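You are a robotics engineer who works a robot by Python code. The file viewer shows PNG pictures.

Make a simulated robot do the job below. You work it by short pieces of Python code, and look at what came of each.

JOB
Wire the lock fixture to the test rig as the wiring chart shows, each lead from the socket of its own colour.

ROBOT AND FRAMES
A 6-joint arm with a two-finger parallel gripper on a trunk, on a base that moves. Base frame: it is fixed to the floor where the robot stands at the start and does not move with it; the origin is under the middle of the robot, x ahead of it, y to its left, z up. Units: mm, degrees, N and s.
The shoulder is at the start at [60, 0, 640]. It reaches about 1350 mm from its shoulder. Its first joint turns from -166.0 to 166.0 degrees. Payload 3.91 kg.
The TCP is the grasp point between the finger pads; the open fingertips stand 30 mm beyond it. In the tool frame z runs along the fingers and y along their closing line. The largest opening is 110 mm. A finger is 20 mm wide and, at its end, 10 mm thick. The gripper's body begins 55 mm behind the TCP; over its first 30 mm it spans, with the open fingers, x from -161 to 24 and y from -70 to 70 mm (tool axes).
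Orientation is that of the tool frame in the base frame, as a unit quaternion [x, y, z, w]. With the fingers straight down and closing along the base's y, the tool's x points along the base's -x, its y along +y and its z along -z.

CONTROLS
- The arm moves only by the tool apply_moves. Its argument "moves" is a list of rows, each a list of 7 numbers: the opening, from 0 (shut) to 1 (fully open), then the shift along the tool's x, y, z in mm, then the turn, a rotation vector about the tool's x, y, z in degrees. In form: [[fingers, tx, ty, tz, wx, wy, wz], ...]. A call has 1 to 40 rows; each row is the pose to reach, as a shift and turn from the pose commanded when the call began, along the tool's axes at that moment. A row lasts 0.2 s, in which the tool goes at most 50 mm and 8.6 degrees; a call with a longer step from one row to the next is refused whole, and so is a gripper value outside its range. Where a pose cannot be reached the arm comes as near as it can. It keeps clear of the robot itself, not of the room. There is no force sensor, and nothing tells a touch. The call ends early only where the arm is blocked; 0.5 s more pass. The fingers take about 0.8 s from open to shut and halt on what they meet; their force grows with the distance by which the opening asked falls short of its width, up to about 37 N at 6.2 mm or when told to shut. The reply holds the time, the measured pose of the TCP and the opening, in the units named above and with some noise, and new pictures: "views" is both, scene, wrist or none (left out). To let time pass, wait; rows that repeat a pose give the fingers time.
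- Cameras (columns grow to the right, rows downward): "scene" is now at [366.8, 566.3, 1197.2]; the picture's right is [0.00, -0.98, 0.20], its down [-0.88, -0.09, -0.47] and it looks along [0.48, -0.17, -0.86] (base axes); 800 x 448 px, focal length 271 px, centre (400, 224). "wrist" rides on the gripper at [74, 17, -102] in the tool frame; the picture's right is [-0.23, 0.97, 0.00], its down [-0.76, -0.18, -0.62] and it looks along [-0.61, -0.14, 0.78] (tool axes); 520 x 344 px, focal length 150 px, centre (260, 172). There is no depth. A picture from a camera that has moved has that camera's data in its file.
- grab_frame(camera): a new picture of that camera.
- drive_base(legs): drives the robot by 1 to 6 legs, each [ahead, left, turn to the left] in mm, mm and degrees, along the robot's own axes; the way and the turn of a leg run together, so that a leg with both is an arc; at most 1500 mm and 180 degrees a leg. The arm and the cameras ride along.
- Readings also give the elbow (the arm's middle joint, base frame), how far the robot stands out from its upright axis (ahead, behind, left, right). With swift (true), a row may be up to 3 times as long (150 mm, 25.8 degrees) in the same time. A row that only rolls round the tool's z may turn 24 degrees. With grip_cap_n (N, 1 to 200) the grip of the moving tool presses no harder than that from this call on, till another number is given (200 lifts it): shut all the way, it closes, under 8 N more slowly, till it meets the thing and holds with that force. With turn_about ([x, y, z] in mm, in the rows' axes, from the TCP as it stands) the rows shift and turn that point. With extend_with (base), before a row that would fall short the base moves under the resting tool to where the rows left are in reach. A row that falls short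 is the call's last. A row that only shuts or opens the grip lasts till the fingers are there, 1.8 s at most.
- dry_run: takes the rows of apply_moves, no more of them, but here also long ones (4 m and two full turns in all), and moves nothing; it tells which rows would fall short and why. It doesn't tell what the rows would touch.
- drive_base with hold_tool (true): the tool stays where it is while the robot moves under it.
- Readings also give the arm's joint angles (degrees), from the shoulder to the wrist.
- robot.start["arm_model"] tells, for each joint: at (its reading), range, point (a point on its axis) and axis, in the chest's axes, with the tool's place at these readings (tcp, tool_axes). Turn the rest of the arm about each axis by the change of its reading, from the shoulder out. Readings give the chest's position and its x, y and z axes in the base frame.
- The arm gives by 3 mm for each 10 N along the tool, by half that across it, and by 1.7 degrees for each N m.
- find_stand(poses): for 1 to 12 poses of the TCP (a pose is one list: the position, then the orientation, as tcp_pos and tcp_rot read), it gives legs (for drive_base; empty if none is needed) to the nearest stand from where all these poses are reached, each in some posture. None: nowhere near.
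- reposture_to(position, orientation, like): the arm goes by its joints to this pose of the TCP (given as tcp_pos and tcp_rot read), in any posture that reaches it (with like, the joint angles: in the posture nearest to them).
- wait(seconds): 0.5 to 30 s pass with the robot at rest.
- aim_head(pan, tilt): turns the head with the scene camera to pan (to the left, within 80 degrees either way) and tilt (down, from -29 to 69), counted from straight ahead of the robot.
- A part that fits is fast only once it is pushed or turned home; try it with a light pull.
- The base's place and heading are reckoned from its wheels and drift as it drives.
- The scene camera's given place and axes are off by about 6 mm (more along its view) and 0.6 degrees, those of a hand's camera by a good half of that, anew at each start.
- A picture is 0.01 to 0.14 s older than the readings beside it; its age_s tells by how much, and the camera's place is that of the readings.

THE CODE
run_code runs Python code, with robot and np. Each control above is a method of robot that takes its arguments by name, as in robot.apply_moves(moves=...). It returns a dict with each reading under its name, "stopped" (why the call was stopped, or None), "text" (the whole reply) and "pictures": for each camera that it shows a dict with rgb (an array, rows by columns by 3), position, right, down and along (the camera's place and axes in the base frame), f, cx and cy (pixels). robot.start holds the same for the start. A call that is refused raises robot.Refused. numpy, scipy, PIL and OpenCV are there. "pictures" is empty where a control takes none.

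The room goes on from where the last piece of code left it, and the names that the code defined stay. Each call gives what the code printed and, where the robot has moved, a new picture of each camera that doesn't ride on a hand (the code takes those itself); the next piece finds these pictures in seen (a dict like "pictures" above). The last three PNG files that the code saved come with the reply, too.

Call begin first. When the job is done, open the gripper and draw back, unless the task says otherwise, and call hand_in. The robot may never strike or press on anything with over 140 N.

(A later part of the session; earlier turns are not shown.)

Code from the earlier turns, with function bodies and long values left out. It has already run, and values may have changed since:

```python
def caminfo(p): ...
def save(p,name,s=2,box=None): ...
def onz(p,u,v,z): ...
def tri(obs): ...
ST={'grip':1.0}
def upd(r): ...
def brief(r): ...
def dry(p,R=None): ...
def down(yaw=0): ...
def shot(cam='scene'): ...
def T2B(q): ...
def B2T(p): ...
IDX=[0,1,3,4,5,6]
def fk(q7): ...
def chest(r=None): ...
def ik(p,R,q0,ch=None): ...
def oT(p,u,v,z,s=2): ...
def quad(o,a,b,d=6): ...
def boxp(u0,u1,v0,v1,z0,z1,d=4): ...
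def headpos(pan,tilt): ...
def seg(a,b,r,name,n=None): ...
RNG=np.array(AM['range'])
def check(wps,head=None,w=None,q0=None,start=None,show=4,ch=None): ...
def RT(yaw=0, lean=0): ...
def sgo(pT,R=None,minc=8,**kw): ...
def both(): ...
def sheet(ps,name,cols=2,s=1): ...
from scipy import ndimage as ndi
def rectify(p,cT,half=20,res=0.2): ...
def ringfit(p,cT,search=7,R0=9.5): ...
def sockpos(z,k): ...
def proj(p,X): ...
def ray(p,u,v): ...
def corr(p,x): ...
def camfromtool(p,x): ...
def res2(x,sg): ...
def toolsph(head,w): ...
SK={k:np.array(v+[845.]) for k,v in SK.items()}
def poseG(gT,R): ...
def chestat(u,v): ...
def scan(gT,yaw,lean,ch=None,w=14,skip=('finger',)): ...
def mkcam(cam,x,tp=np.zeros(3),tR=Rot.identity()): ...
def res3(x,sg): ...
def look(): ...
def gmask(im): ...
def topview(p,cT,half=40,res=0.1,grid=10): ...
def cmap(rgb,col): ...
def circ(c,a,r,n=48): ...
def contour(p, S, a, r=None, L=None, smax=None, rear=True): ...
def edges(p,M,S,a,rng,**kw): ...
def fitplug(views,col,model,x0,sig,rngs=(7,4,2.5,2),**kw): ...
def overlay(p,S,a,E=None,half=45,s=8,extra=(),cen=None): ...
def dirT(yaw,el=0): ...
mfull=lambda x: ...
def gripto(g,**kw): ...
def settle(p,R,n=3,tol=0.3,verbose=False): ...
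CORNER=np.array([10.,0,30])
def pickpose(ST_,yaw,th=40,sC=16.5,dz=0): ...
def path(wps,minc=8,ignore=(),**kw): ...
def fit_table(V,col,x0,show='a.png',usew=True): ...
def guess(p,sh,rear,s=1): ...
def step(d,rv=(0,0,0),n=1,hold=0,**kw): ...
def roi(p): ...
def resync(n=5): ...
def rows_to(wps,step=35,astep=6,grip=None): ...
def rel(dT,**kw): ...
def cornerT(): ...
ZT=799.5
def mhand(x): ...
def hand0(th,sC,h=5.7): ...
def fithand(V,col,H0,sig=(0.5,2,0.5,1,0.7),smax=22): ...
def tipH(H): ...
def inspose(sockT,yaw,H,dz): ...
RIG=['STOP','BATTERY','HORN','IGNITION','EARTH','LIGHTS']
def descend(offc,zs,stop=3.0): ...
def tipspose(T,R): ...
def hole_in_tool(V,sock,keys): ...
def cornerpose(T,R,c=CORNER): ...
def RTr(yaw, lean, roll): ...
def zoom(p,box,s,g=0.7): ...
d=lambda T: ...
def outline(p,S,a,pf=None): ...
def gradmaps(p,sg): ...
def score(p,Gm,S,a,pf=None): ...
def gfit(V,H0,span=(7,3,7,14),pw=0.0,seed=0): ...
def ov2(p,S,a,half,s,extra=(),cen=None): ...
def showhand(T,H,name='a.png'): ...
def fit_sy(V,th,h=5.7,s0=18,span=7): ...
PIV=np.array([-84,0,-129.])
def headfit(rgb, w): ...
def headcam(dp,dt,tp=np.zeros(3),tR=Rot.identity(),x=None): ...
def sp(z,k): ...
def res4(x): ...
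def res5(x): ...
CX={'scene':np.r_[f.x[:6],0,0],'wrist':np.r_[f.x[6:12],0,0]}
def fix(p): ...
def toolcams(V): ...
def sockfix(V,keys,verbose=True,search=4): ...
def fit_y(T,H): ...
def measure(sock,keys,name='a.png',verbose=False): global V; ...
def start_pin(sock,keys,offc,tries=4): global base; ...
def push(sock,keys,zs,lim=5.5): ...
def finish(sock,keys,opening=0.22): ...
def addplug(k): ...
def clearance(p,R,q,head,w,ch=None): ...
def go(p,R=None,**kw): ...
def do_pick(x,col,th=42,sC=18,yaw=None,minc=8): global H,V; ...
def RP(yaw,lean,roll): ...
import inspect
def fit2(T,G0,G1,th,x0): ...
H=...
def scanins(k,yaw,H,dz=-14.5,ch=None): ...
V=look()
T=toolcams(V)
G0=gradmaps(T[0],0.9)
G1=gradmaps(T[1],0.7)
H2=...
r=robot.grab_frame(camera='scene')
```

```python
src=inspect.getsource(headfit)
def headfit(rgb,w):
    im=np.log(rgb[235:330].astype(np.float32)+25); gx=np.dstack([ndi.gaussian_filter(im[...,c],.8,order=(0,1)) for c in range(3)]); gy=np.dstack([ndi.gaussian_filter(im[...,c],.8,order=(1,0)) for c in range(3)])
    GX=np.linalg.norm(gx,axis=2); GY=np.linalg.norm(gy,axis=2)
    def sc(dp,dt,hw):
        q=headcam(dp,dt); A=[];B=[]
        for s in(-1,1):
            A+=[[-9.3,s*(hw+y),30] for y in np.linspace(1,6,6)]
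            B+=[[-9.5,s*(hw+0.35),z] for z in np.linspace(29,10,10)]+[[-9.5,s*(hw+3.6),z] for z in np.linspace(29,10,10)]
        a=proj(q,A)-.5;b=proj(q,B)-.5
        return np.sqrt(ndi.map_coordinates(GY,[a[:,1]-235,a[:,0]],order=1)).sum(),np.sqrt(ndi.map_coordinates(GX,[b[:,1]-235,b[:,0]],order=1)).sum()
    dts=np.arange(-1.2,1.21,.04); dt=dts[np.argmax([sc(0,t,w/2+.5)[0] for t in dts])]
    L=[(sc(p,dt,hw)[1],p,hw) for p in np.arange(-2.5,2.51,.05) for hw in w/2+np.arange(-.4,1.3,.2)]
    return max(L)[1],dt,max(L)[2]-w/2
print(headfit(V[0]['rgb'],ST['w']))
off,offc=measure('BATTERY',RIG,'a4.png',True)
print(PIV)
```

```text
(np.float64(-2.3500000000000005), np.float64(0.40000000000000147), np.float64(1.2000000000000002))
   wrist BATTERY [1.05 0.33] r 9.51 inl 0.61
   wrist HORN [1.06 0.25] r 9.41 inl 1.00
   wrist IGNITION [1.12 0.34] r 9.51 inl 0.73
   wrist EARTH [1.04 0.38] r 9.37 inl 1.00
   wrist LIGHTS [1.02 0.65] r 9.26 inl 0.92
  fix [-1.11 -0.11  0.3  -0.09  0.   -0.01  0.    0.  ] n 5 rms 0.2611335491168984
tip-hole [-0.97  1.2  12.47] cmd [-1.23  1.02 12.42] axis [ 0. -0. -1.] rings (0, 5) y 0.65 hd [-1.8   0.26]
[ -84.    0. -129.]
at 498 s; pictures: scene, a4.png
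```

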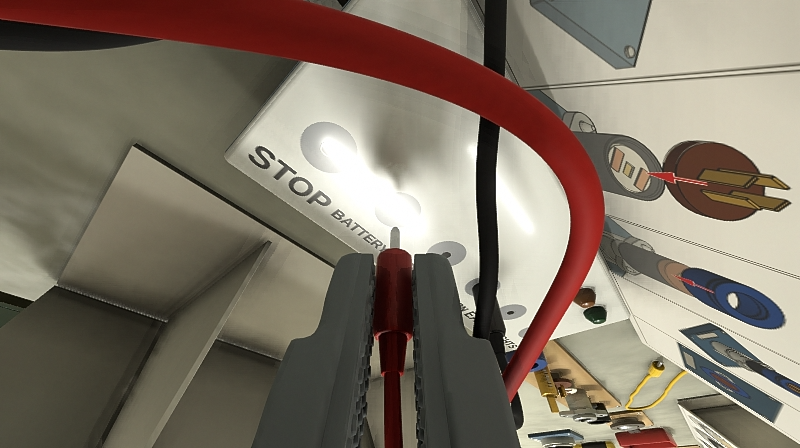

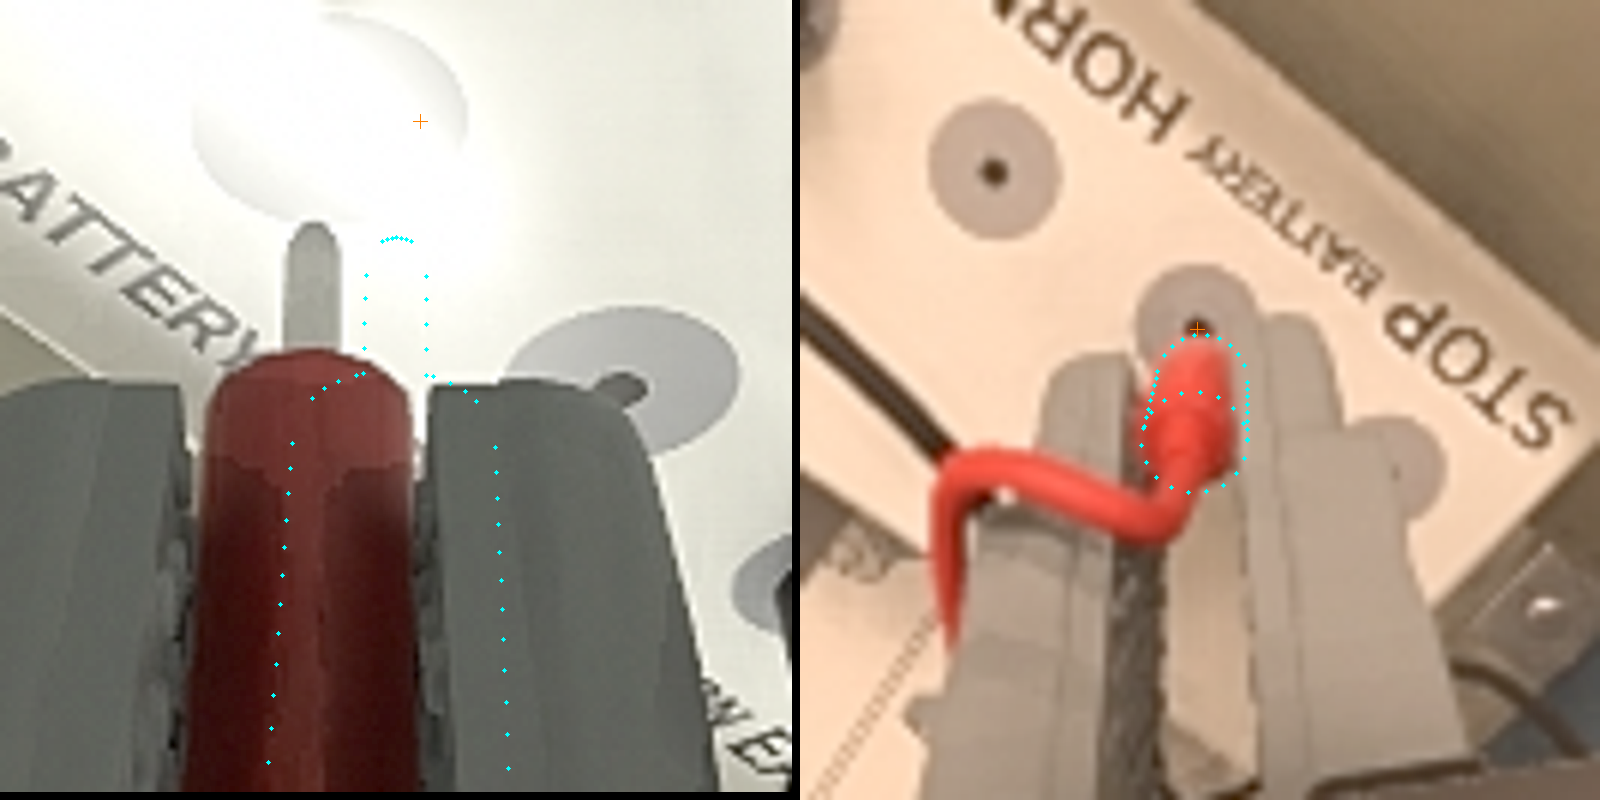

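```python
exec(src.replace('def headfit','def headfit_old'))
def sympan(rgb,dt):
    im=np.log(rgb[235:448].astype(np.float32)+25); gx=np.dstack([ndi.gaussian_filter(im[...,c],.8,order=(0,1)) for c in range(3)])
    GX=np.linalg.norm(gx,axis=2)
    Y,Z=np.meshgrid(np.arange(4,22,0.15),np.arange(-5,29,0.7)); A=np.c_[np.full(Y.size,-9.5),Y.ravel(),Z.ravel()]; B=A*[1,-1,1]
    ps=np.arange(-1.2,1.21,0.03); out=[]
    for p in ps:
        q=headcam(p,dt); a=proj(q,A)-.5;b=proj(q,B)-.5
        fa=np.sqrt(ndi.map_coordinates(GX,[a[:,1]-235,a[:,0]],order=1)); fb=np.sqrt(ndi.map_coordinates(GX,[b[:,1]-235,b[:,0]],order=1))
        out.append(np.corrcoef(fa,fb)[0,1])
    return ps[np.argmax(out)],max(out)
print(sympan(V[0]['rgb'],0.26))
def fixhd(V,hd):
    p=V[0]; q=headcam(*hd,p['tp'],p['tR']); q['hd']=np.array(hd); q.update(rgb=p['rgb'],cam=p['cam'],tp=p['tp'],tR=p['tR']); return (q,V[1])
for dp in (-0.2,0,0.2,0.4):
    V2=fixhd(V,(dp,0.3)); print(dp); sockfix(V2,RIG,True); print(V2[0]['hd2'])
```

```text
(np.float64(1.1102230246251565e-15), np.float64(0.5335819619519692))
-0.2
   scene STOP [0.15 0.77] r 9.68 inl 0.79
   scene HORN [0.14 0.1 ] r 9.64 inl 0.70
   scene EARTH [ 0.06 -0.54] r 9.64 inl 0.62
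   wrist BATTERY [1.05 0.33] r 9.51 inl 0.61
   wrist HORN [1.06 0.25] r 9.41 inl 1.00
   wrist IGNITION [1.12 0.34] r 9.51 inl 0.73
   wrist EARTH [1.04 0.38] r 9.37 inl 1.00
   wrist LIGHTS [1.02 0.65] r 9.26 inl 0.92
  fix [-0.86 -0.52 -0.37 -0.06  0.   -0.07  0.13 -0.06] n 8 rms 0.8587358846643152
[-0.07  0.24]
0
   scene STOP [0.68 0.37] r 9.66 inl 0.79
   scene HORN [ 0.62 -0.42] r 9.67 inl 0.70
   scene EARTH [ 0.49 -1.45] r 9.70 inl 0.66
   wrist BATTERY [1.05 0.33] r 9.51 inl 0.61
   wrist HORN [1.06 0.25] r 9.41 inl 1.00
   wrist IGNITION [1.12 0.34] r 9.51 inl 0.73
   wrist EARTH [1.04 0.38] r 9.37 inl 1.00
   wrist LIGHTS [1.02 0.65] r 9.26 inl 0.92
  fix [-0.94 -0.45 -0.3  -0.06  0.   -0.05 -0.03 -0.08] n 8 rms 0.8545745075871608
[-0.03  0.22]
0.2
   scene STOP [ 1.22 -0.05] r 9.64 inl 0.79
   scene HORN [ 1.1  -0.95] r 9.69 inl 0.70
   scene EARTH [ 0.91 -2.36] r 9.78 inl 0.67
   wrist BATTERY [1.05 0.33] r 9.51 inl 0.61
   wrist HORN [1.06 0.25] r 9.41 inl 1.00
   wrist IGNITION [1.12 0.34] r 9.51 inl 0.73
   wrist EARTH [1.04 0.38] r 9.37 inl 1.00
   wrist LIGHTS [1.02 0.65] r 9.26 inl 0.92
  fix [-1.   -0.41 -0.24 -0.06  0.   -0.03 -0.21 -0.09] n 8 rms 0.8556044555781283
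[-0.01  0.21]
0.4
   scene STOP [ 1.75 -0.45] r 9.63 inl 0.79
   scene HORN [ 1.56 -1.49] r 9.73 inl 0.69
   scene EARTH [ 1.35 -3.29] r 9.83 inl 0.66
   wrist BATTERY [1.05 0.33] r 9.51 inl 0.61
   wrist HORN [1.06 0.25] r 9.41 inl 1.00
   wrist IGNITION [1.12 0.34] r 9.51 inl 0.73
   wrist EARTH [1.04 0.38] r 9.37 inl 1.00
   wrist LIGHTS [1.02 0.65] r 9.26 inl 0.92
  fix [-0.98 -0.42 -0.25 -0.06  0.   -0.04 -0.41 -0.09] n 8 rms 0.868686483985168
[-0.01  0.21]
at 498 s; pictures: none, as the robot has not moved
```

```python
def fix(p):
    if p['cam']=='scene':
        h=np.array(headfit_old(p['rgb'],ST['w'])[:2])*[0.75,1]-[0.04,0.14]
        if ST['w']<14:
            dp,c=sympan(p['rgb'],h[1])
            if c>0.3: h[0]=dp
        hd=h; q=headcam(*hd,p['tp'],p['tR']); q['hd']=hd
    else: q=mkcam('wrist',CX['wrist'],p['tp'],p['tR'])
    q.update(rgb=p['rgb'],cam=p['cam'],tp=p['tp'],tR=p['tR']); return q
headfit=headfit_old
V=look(); T=toolcams(V); G0=gradmaps(T[0],0.9); G1=gradmaps(T[1],0.7)
for th in (11,13,15,17):
    r=fit2(T,G0,G1,th,[-1,0,38]); print(th,r,tipH(np.r_[r[0],th,0]))
r=fit2(T,G0,G1,14,[-1,0,38]); H=np.r_[r[0],14,0]
go(*inspose(SK['BATTERY'],50,H,8),step=4)
off,offc=measure('BATTERY',RIG,'a4.png')
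```

```text
11 (array([-1.35,  0.06, 38.48]), np.float64(50.65675139523133), np.float64(35.894397706702726), np.float64(14.762353688528606)) [-4.13  0.06 52.81]
13 (array([-1.15,  0.11, 38.97]), np.float64(53.955434389197826), np.float64(38.169732526132684), np.float64(15.78570186306514)) [-4.44  0.11 53.2 ]
15 (array([-1.37,  0.11, 38.54]), np.float64(54.51364015510493), np.float64(38.01773996150044), np.float64(16.49590019360449)) [-5.15  0.11 52.64]
17 (array([-1.77,  0.11, 38.77]), np.float64(53.32270254071342), np.float64(36.718663597062985), np.float64(16.604038943650437)) [-6.04  0.11 52.74]
tip-hole [ 0.07 -0.01  8.62] cmd [-0.11 -0.22  8.41] axis [ 0. -0. -1.] rings (3, 4) y 0.15 hd [-0.02  0.21]
at 500 s; pictures: scene, a4.png
```

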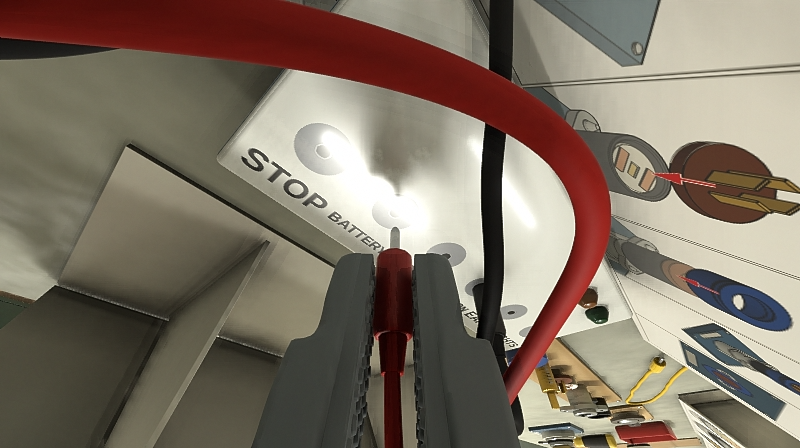

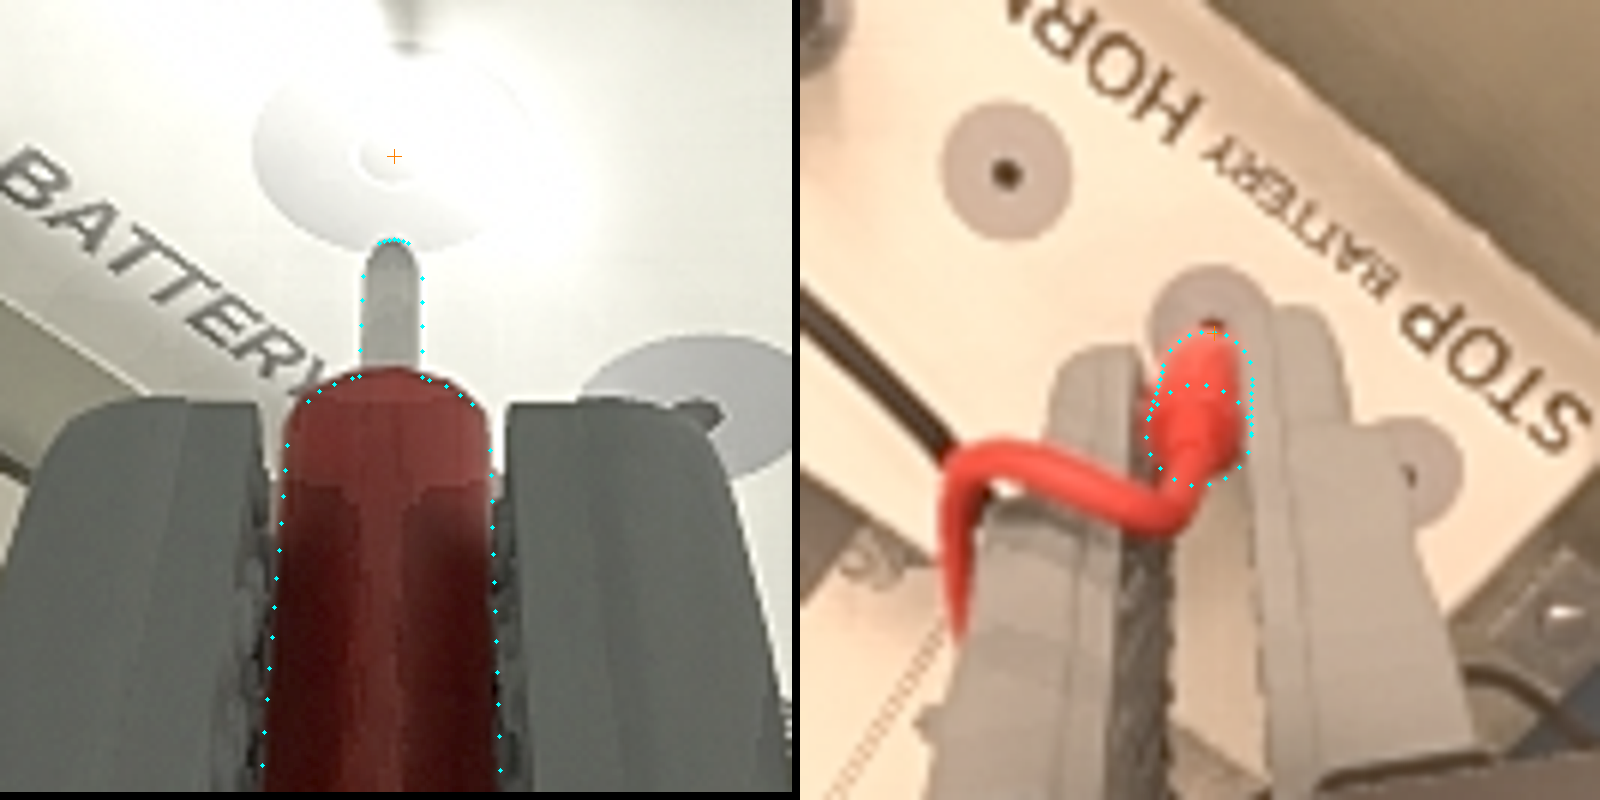

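```python
ok=start_pin('BATTERY',RIG,offc); print(ok)
```

```text
tip-hole [-0.75  0.39  1.37] cmd [-0.61  0.78  1.55] axis [ 0. -0. -1.] rings (3, 4) y 0.20 hd [-0.04  0.22]
tip-hole [-0.5  -0.09  2.23] cmd [-0.49  0.06  2.32] axis [ 0. -0. -1.] rings (3, 4) y 0.20 hd [-0.04  0.21]
err [-0.37  0.2   0.17] tip-hole [-0.16 -0.49 -3.58] cmd [ 0.   -0.56 -3.53] axis [-0.01  0.   -1.  ] rings (4, 4) y 0.25 hd [-0.05  0.22]
True
at 504 s; pictures: scene, a.png
```

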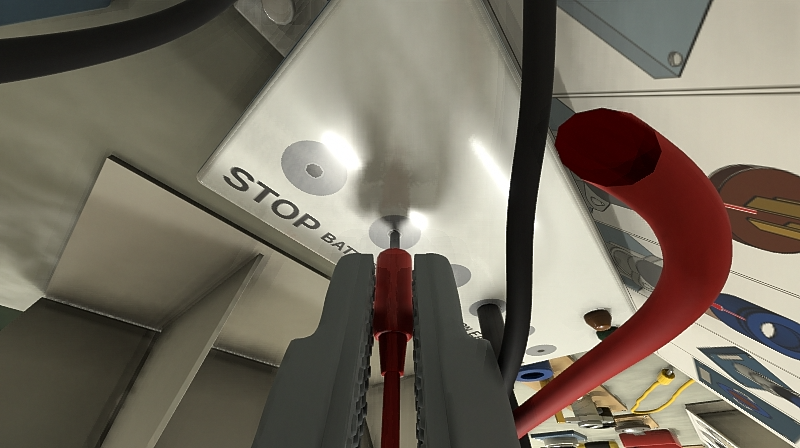

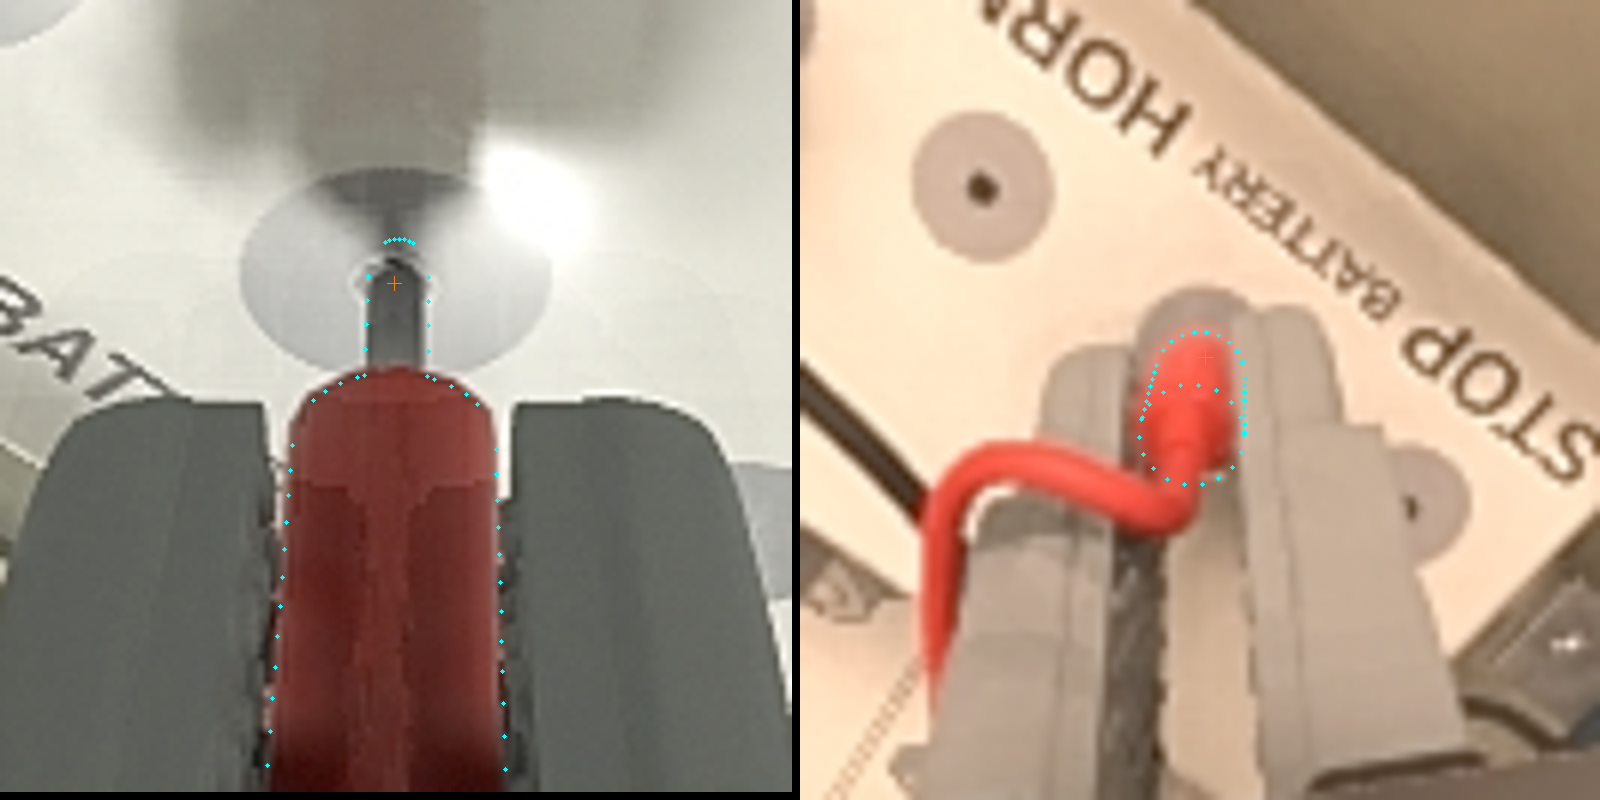

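```python
push('BATTERY',RIG,(-8,-13,-17,-19.5,-21))
```

```text
z -8 err [-0.43  1.32  1.57] tip-hole [-0.33 -0.65 -7.11] cmd [-0.18 -1.11 -7.59] axis [-0.01 -0.   -1.  ] rings (3, 4) y 0.10 hd [0.02 0.26]
z -13 err [-0.1  -0.04  2.37] tip-hole [ -0.01  -0.37 -10.1 ] cmd [  0.04  -0.25 -10.79] axis [-0.  0. -1.] rings (2, 4) y 0.00 hd [0.03 0.3 ]
z -17 err [-0.87  1.78  2.57] tip-hole [  0.08  -0.31 -14.  ] cmd [  0.39  -0.94 -14.9 ] axis [-0.    0.01 -1.  ] rings (2, 4) y 0.25 hd [-0.06  0.22]
z -19.5 err [-0.87  1.78  5.07] tip-hole [  0.08  -0.33 -14.22] cmd [  0.38  -0.99 -15.99] axis [-0.  0. -1.] rings (2, 4) y 0.05 hd [-0.    0.31]
z -21 err [-0.86  1.88  6.57] tip-hole [  0.04  -0.32 -14.21] cmd [  0.31  -0.97 -16.51] axis [-0. -0. -1.] rings (2, 4) y 0.10 hd [-0.01  0.3 ]
at 509 s; pictures: scene, a.png
```

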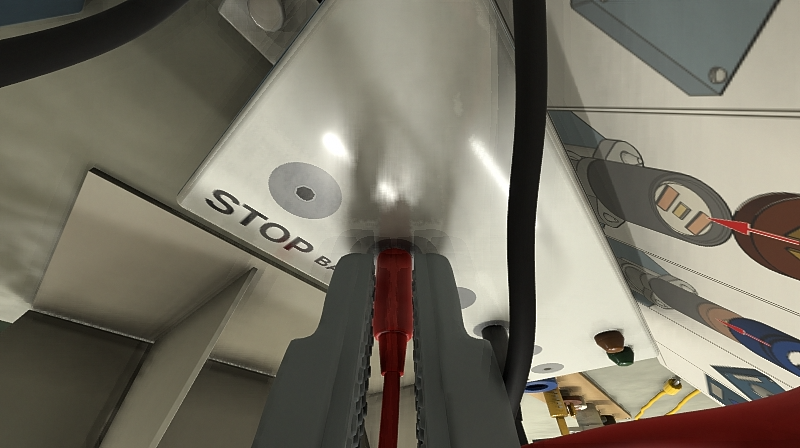

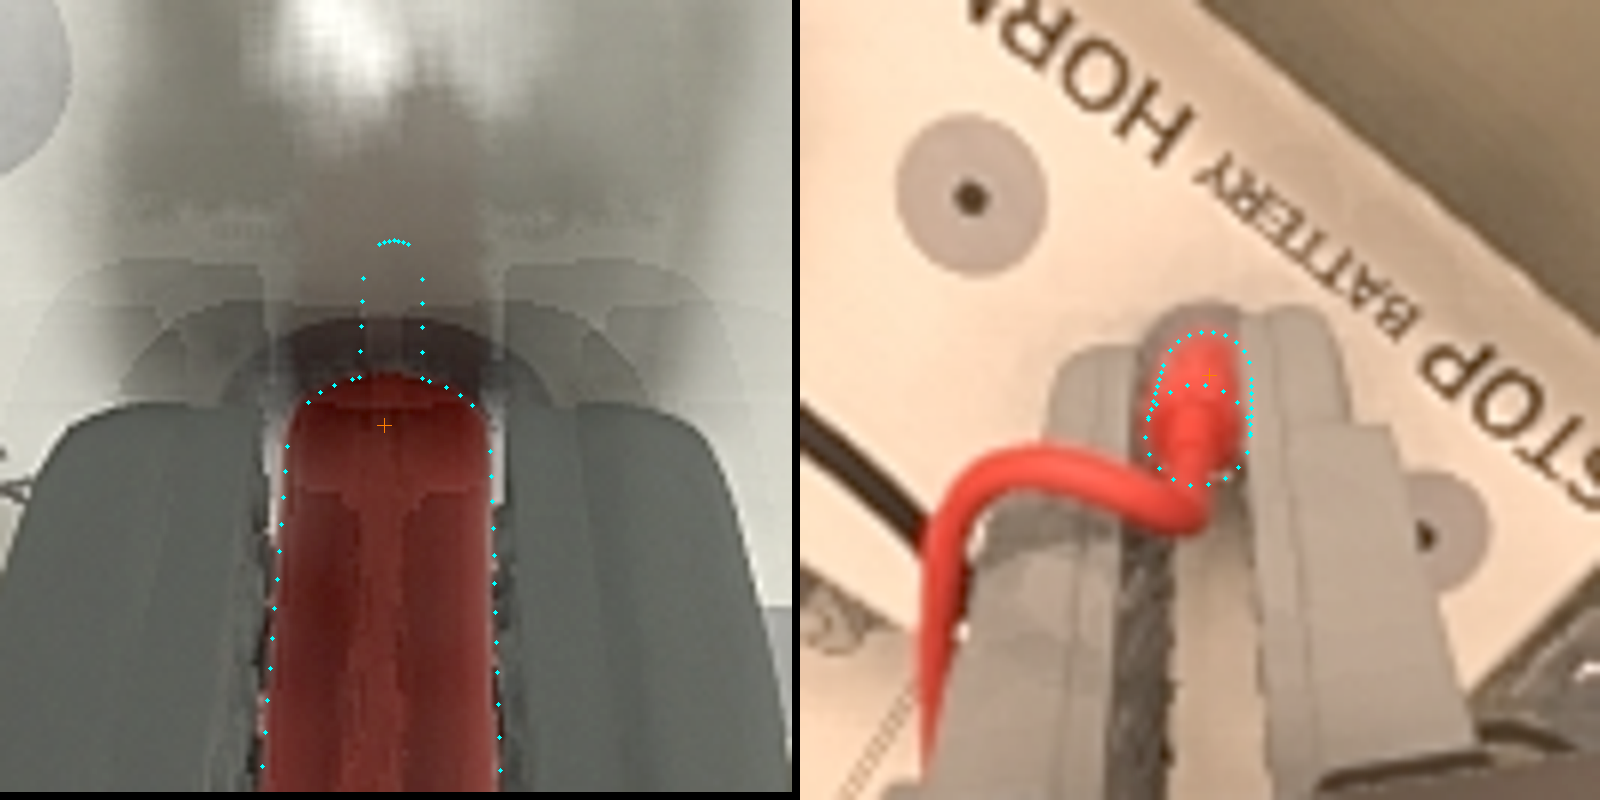

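```python
finish('BATTERY',RIG)
rel([0,0,40],step=8)
V=look(); save(V[1],'w.png',2); addplug('BATTERY')
```

```text
pull [-0.77  1.77 -1.43] tip-hole [  0.06  -0.3  -14.16] cmd [  0.37  -0.89 -13.7 ] axis [-0.  0. -1.] rings (2, 4) y 0.05 hd [0.01 0.29]
press [-0.98  1.69  4.17] tip-hole [  0.08  -0.33 -13.99] cmd [  0.39  -0.96 -15.41] axis [-0.    0.01 -1.  ] rings (2, 4) y 0.20 hd [-0.05  0.21]
at 515 s; pictures: scene, w.png
```

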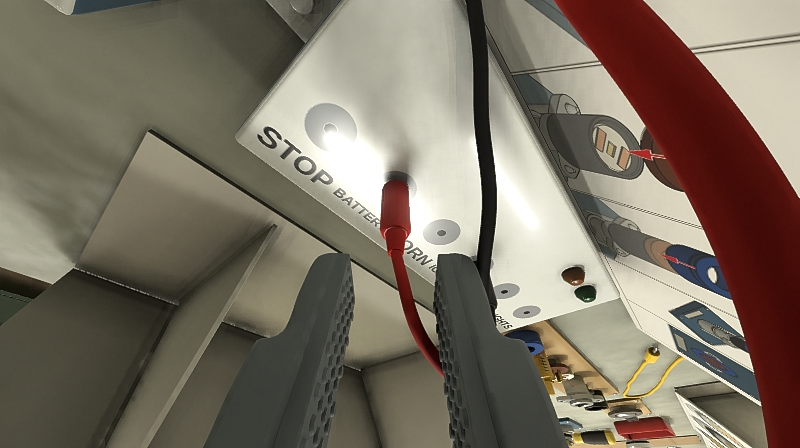

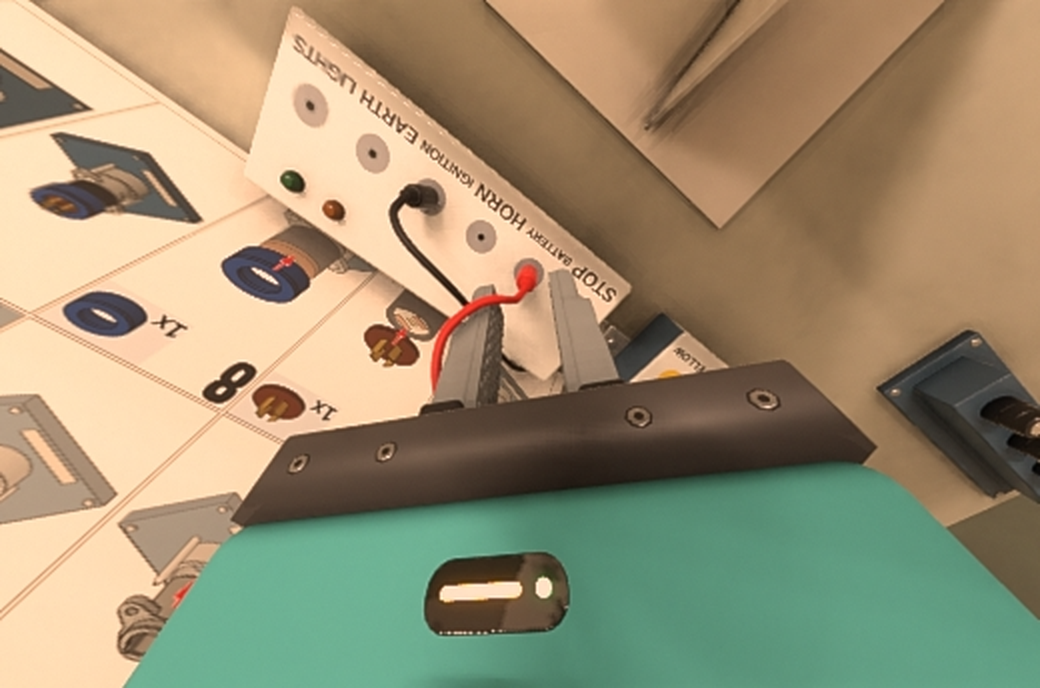

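```python
ims=[]
for i in range(2):
    rel([0,0,40],step=8); V=look(); ims+=[V[0],V[1]]; print(ST['err'])
sheet(ims,'a5.png')
```

```text
[ 1.   -0.95 -1.24]
[-1.06 -2.55  0.53]
at 519 s; pictures: scene, a5.png
```

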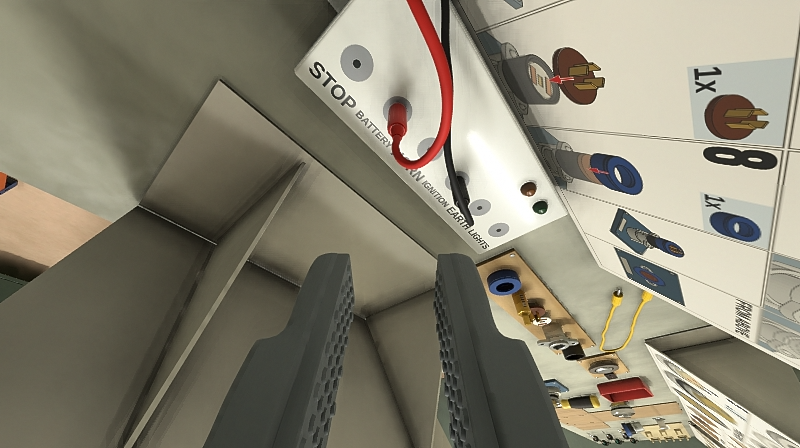

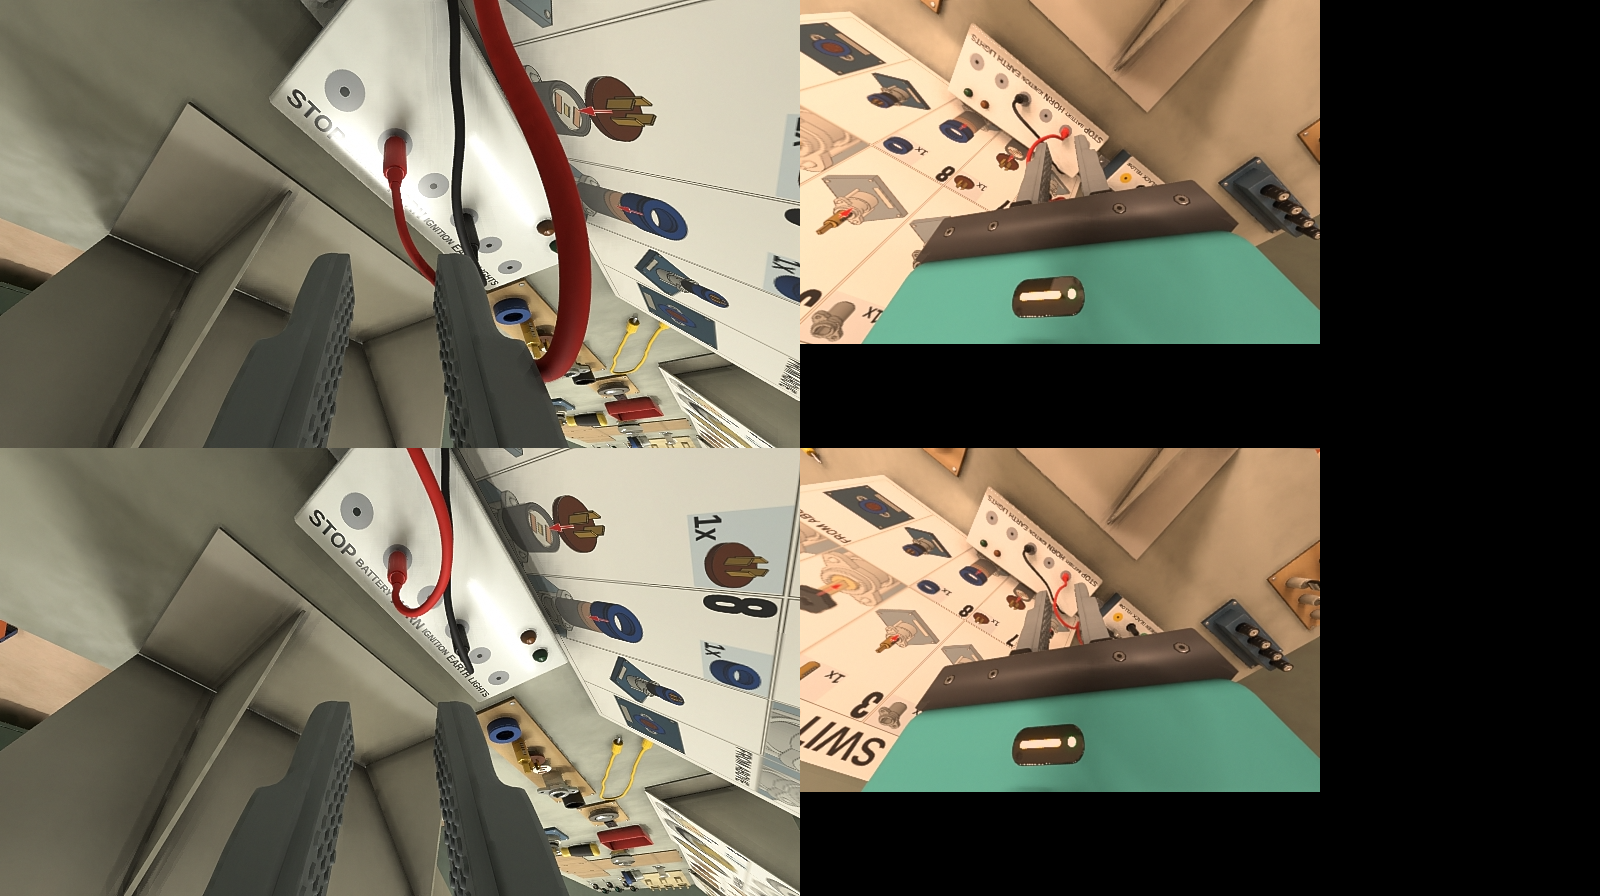

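```python
wps=[tipspose([750,440,1000],RT(50,-5)),tipspose([740,560,1010],RT(110,0)),tipspose([760,620,1000],RT(175,0))]
path(wps,step=25)
V=look(); save(V[0],'s.png',2); save(V[1],'w.png',2)
```

```text
qend [ -27.    5.   89.   -0.   86. -148.] margin 23 [('finger/chart', 51), ('body/chart', 74), ('wcam/chart', 84), ('head/ign', 99)]
at 526 s; pictures: scene, s.png, w.png
```

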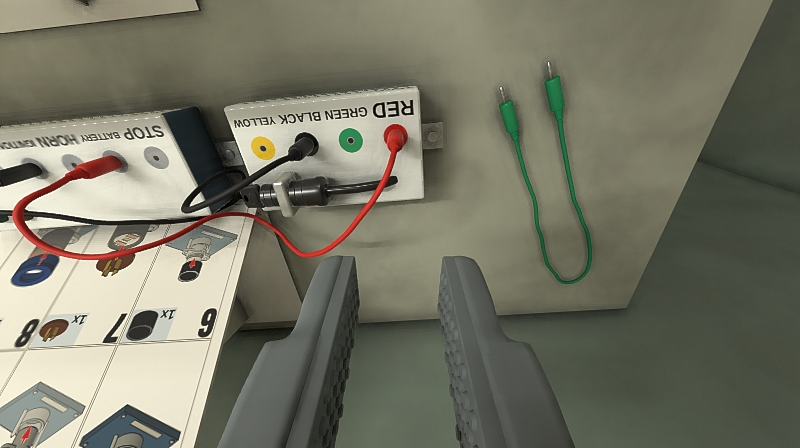

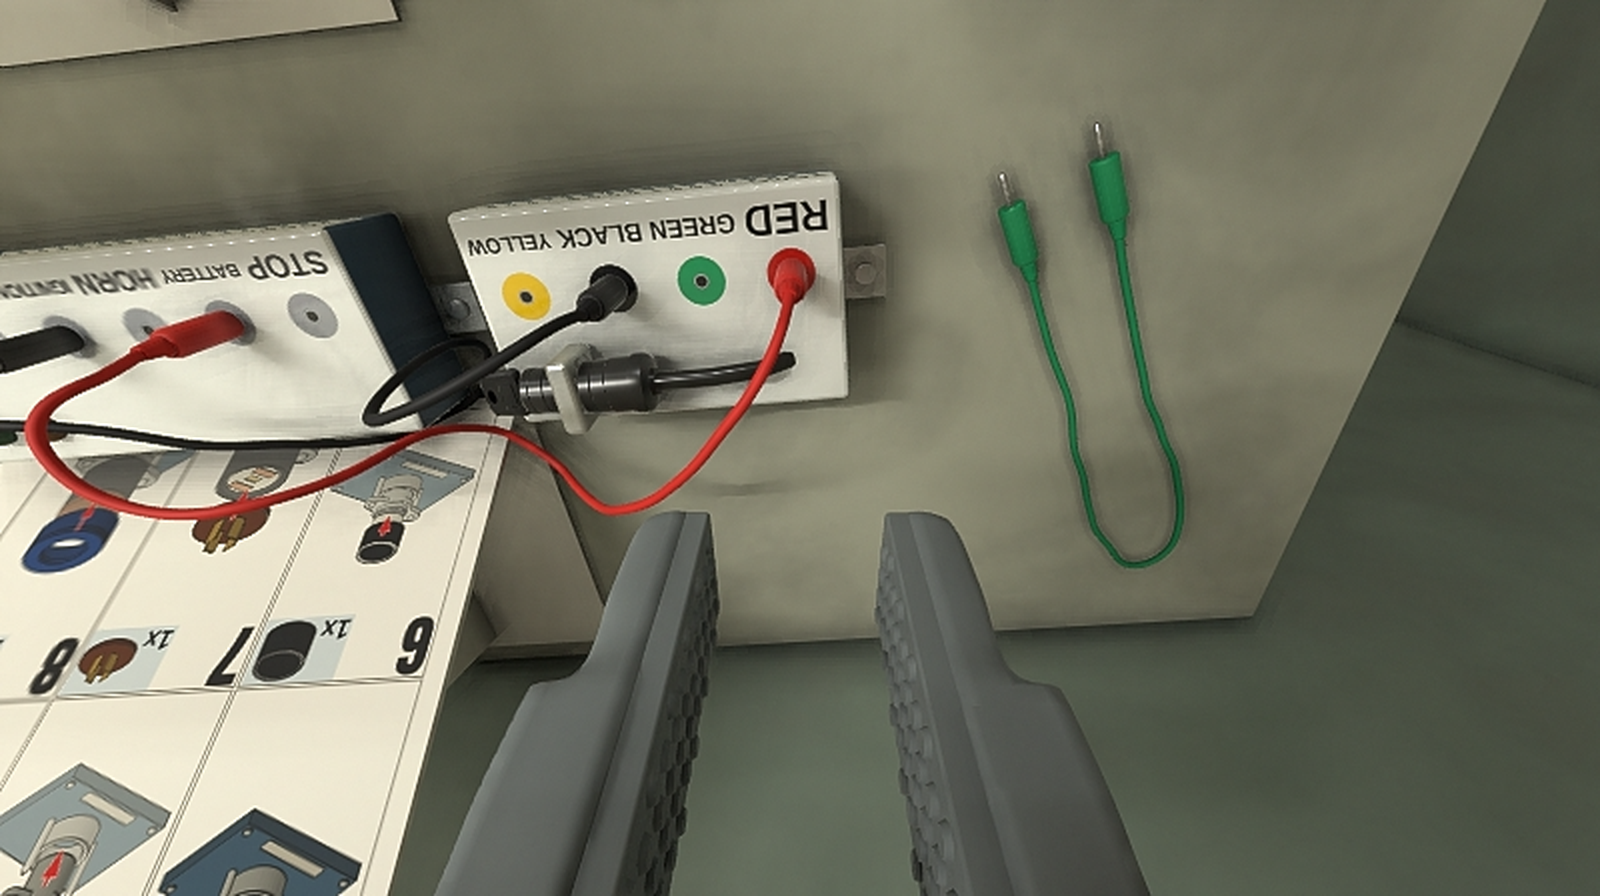

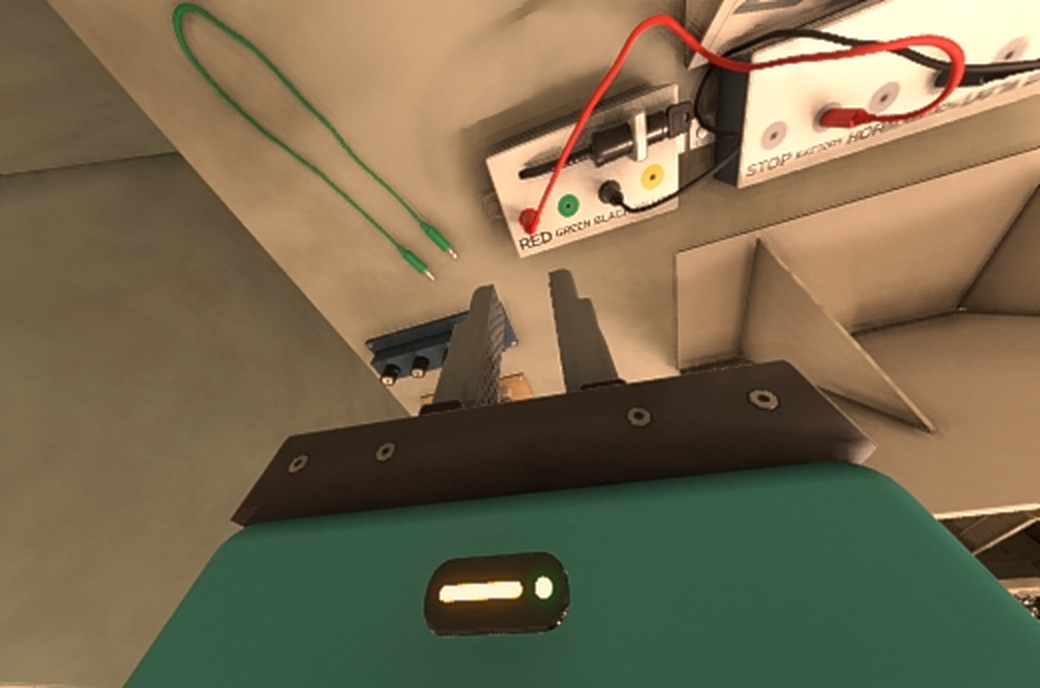

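```python
gA=fit_table(V,'green',guess(V[0],(1010,203),(1022,262),2),'a6.png',usew=False)
gB=fit_table(V,'green',guess(V[0],(1103,155),(1113,218),2),None,usew=False)
def scanpick(x,yaw,th,sC=14,ch=None,w=30):
    R=RT(yaw,90-th); c=T2B([x[0],x[1],ZT])-dirT(x[2])*sC; p=c-R.apply(CORNER)
    cc=B2T((ch or chest())[0]); j1=-np.degrees(np.arctan2(x[1]-cc[1],x[0]-cc[0])); j6=(-j1-yaw+180)%360-180
    q,e=ik(p,R,[j1,5,0,100,0,70,j6],ch); q[[4,6]]=(q[[4,6]]+180)%360-180
    m=np.minimum(q-RNG[:,0],RNG[:,1]-q)[IDX].min() if e<2 else -99
    ws=sorted([(k,v) for k,v in clearance(p,R,q,(0,30),w,ch).items() if k!=('finger','table')],key=lambda x:x[1])
    print(yaw,th,'q%s m%.0f '%(np.round(q[IDX]).astype(int).tolist(),m)+' '.join('%s/%s %d'%(a,b,v) for (a,b),v in ws[:4]))
for yaw in (190,196,202):
    for th in (48,54,60): scanpick(gA,yaw,th)
```

```text
plug [ 741.09  718.25 -158.34  787.32] 34 34 0.04
plug [ 724.45  755.8  -158.    790.71] 34 34 0.05
190 48 q[-30, 27, 86, 14, 107, -160] m8 wcam/table 37 body/lockbox 39 upper/table 50 body/lock 51
190 54 q[-31, 24, 88, 12, 102, -160] m12 body/lockbox 38 body/lock 49 wcam/table 52 body/plug_red 57
190 60 q[-31, 22, 90, 11, 96, -160] m12 body/lockbox 39 body/lock 49 body/plug_red 51 finger/lockbox 58
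196 48 q[-31, 27, 85, 11, 108, -165] m7 wcam/table 37 body/lockbox 47 upper/table 49 body/table 56
196 54 q[-32, 25, 87, 9, 103, -165] m7 body/lockbox 46 wcam/table 52 body/lock 54 head/plug_red 58
196 60 q[-32, 23, 89, 8, 97, -165] m7 body/lockbox 45 body/lock 53 head/plug_red 55 body/plug_red 57
202 48 q[-32, 27, 85, 7, 109, -170] m2 wcam/table 37 upper/table 49 body/lockbox 52 body/table 56
202 54 q[-33, 25, 87, 6, 104, -170] m2 body/lockbox 52 wcam/table 52 head/plug_red 57 finger/lockbox 57
202 60 q[-33, 23, 89, 6, 98, -169] m3 body/lockbox 51 head/plug_red 53 finger/lockbox 57 body/lock 57
at 526 s; pictures: a6.png
```

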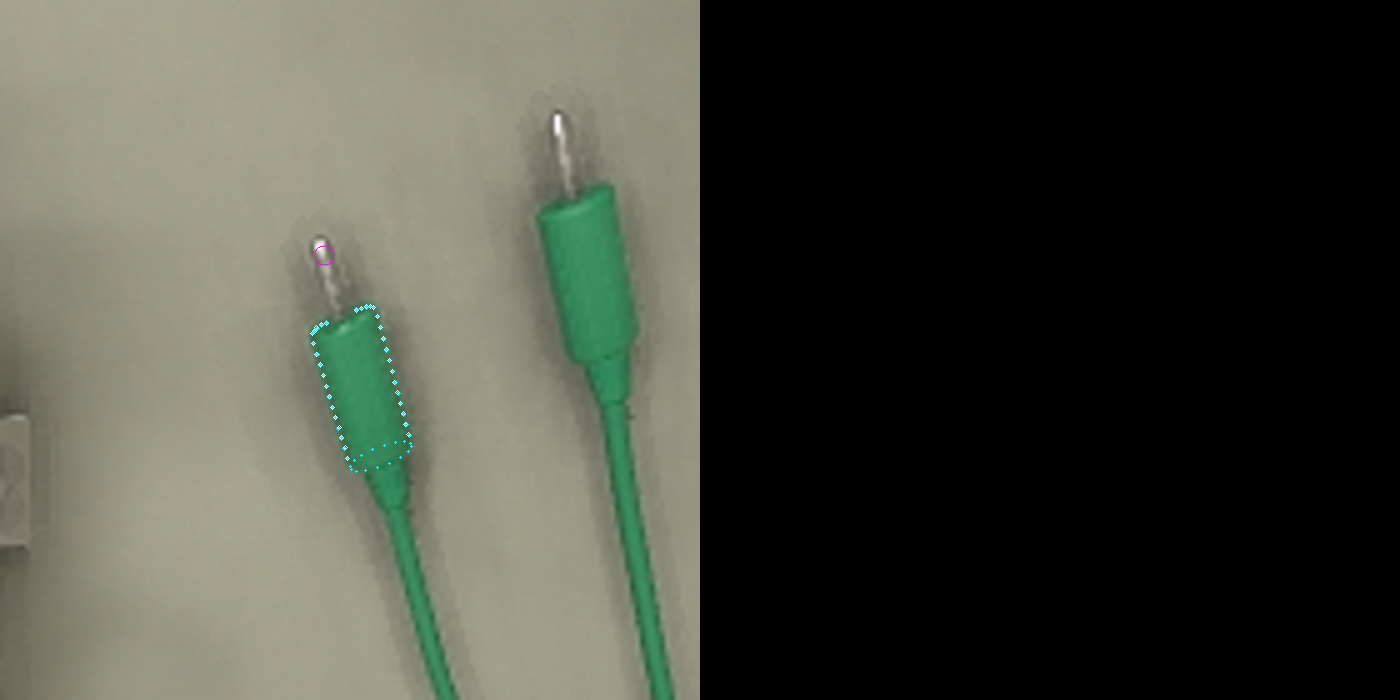

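```python
def fit_tab2(V,col,x0,show='b.png',usew=False):
    x=fit_table(V,col,x0,show,usew=usew); o=B2T(V[0]['position']); S=np.array([x[0],x[1],x[3]])
    S2=o+(S-o)*(ZT+5.7-o[2])/(S[2]-o[2]); print('on table',S2,x[2]); return np.array([S2[0],S2[1],x[2]])
def ppose(x,yaw,th,sC,dz):
    R=RT(yaw,90-th); c=T2B([x[0],x[1],ZT+dz])-dirT(x[2])*sC
    return c-R.apply(CORNER),R
gA=np.array([738.3,716.2,202.])
gripto(0.25)
path([tipspose([750,700,960],RT(190,5)),ppose(gA,198,66,14.3,60),ppose(gA,198,60,14.3,16)],step=20)
V=look(); gA=fit_tab2(V,'green',gA,'b1.png')
```

```text
qend [ -32.   22.   88.    7.   99. -166.] margin 6 [('finger/table', 18), ('body/lockbox', 56), ('finger/lockbox', 57), ('body/lock', 61)]
plug [736.55 714.59 202.42 804.83] 34 34 0.19
on table [736.51 714.59 805.2 ] 202.41641773195823
at 531 s; pictures: scene, b1.png
```

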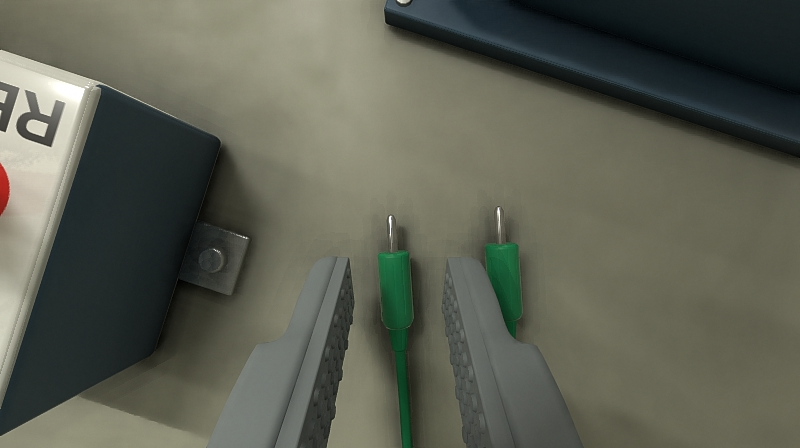

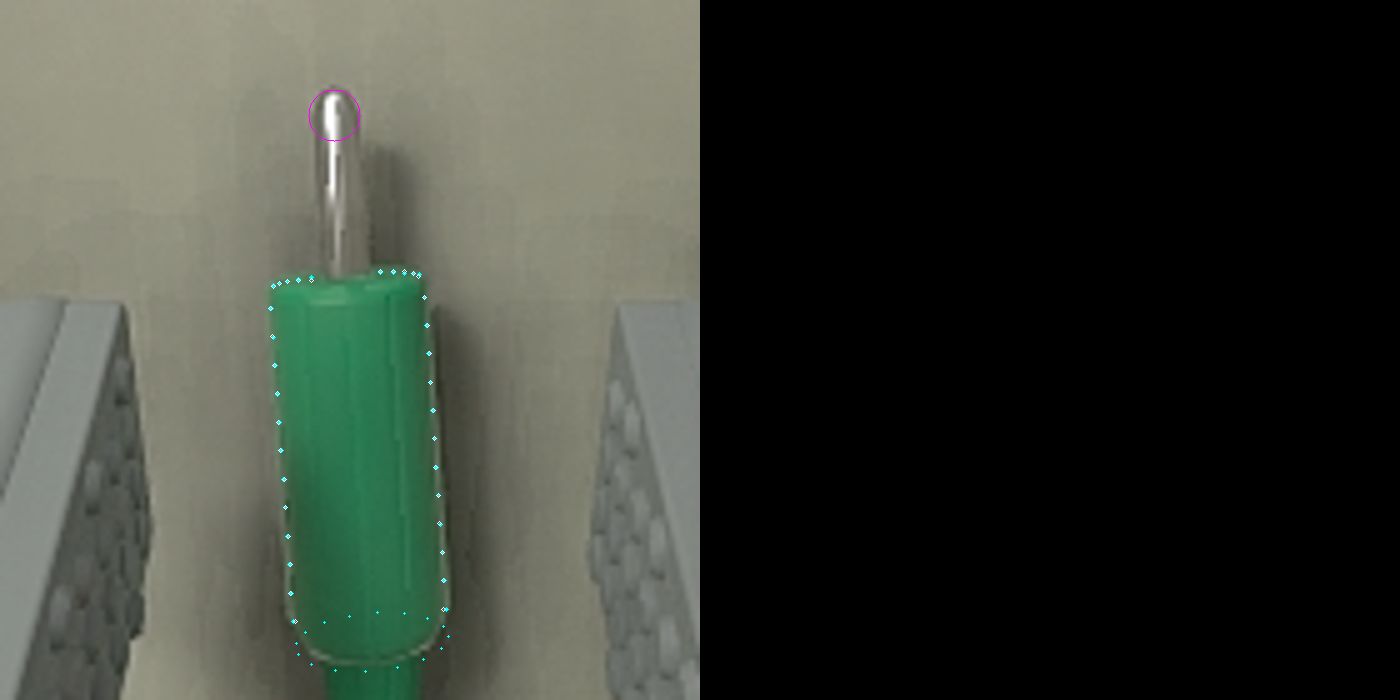

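```python
def grab(x,yaw,th,sC,name='a7.png'):
    global V,H
    path([ppose(x,yaw,th,sC,3)],step=5,ignore=(('finger','table'),))
    go(*ppose(x,yaw,th,sC,0.6),blend=0); go(*ppose(x,yaw,th,sC,-0.6),blend=0); print('corner',cornerT(),ST['err'])
    gripto(0.0); print('w',ST['w'])
    rel([0,0,14],step=5)
    V=look(); H,s_,sc,T=fit_sy(V,th,6.0,sC,5); print(H,s_,sc); showhand(T,H,name)
grab(gA,199,60,14.3)
```

```text
qend [ -33.   22.   90.    7.   97. -167.] margin 5 [('body/lockbox', 47), ('body/lock', 54), ('head/plug_red', 54), ('finger/lockbox', 55)]
corner [750.33 720.58 799.9 ] [0.48 0.57 1.02]
w 10.7
[-4.73  0.27 31.58 60.    0.  ] 13.546525794267659 26.515905905891987
at 536 s; pictures: scene, a7.png
```

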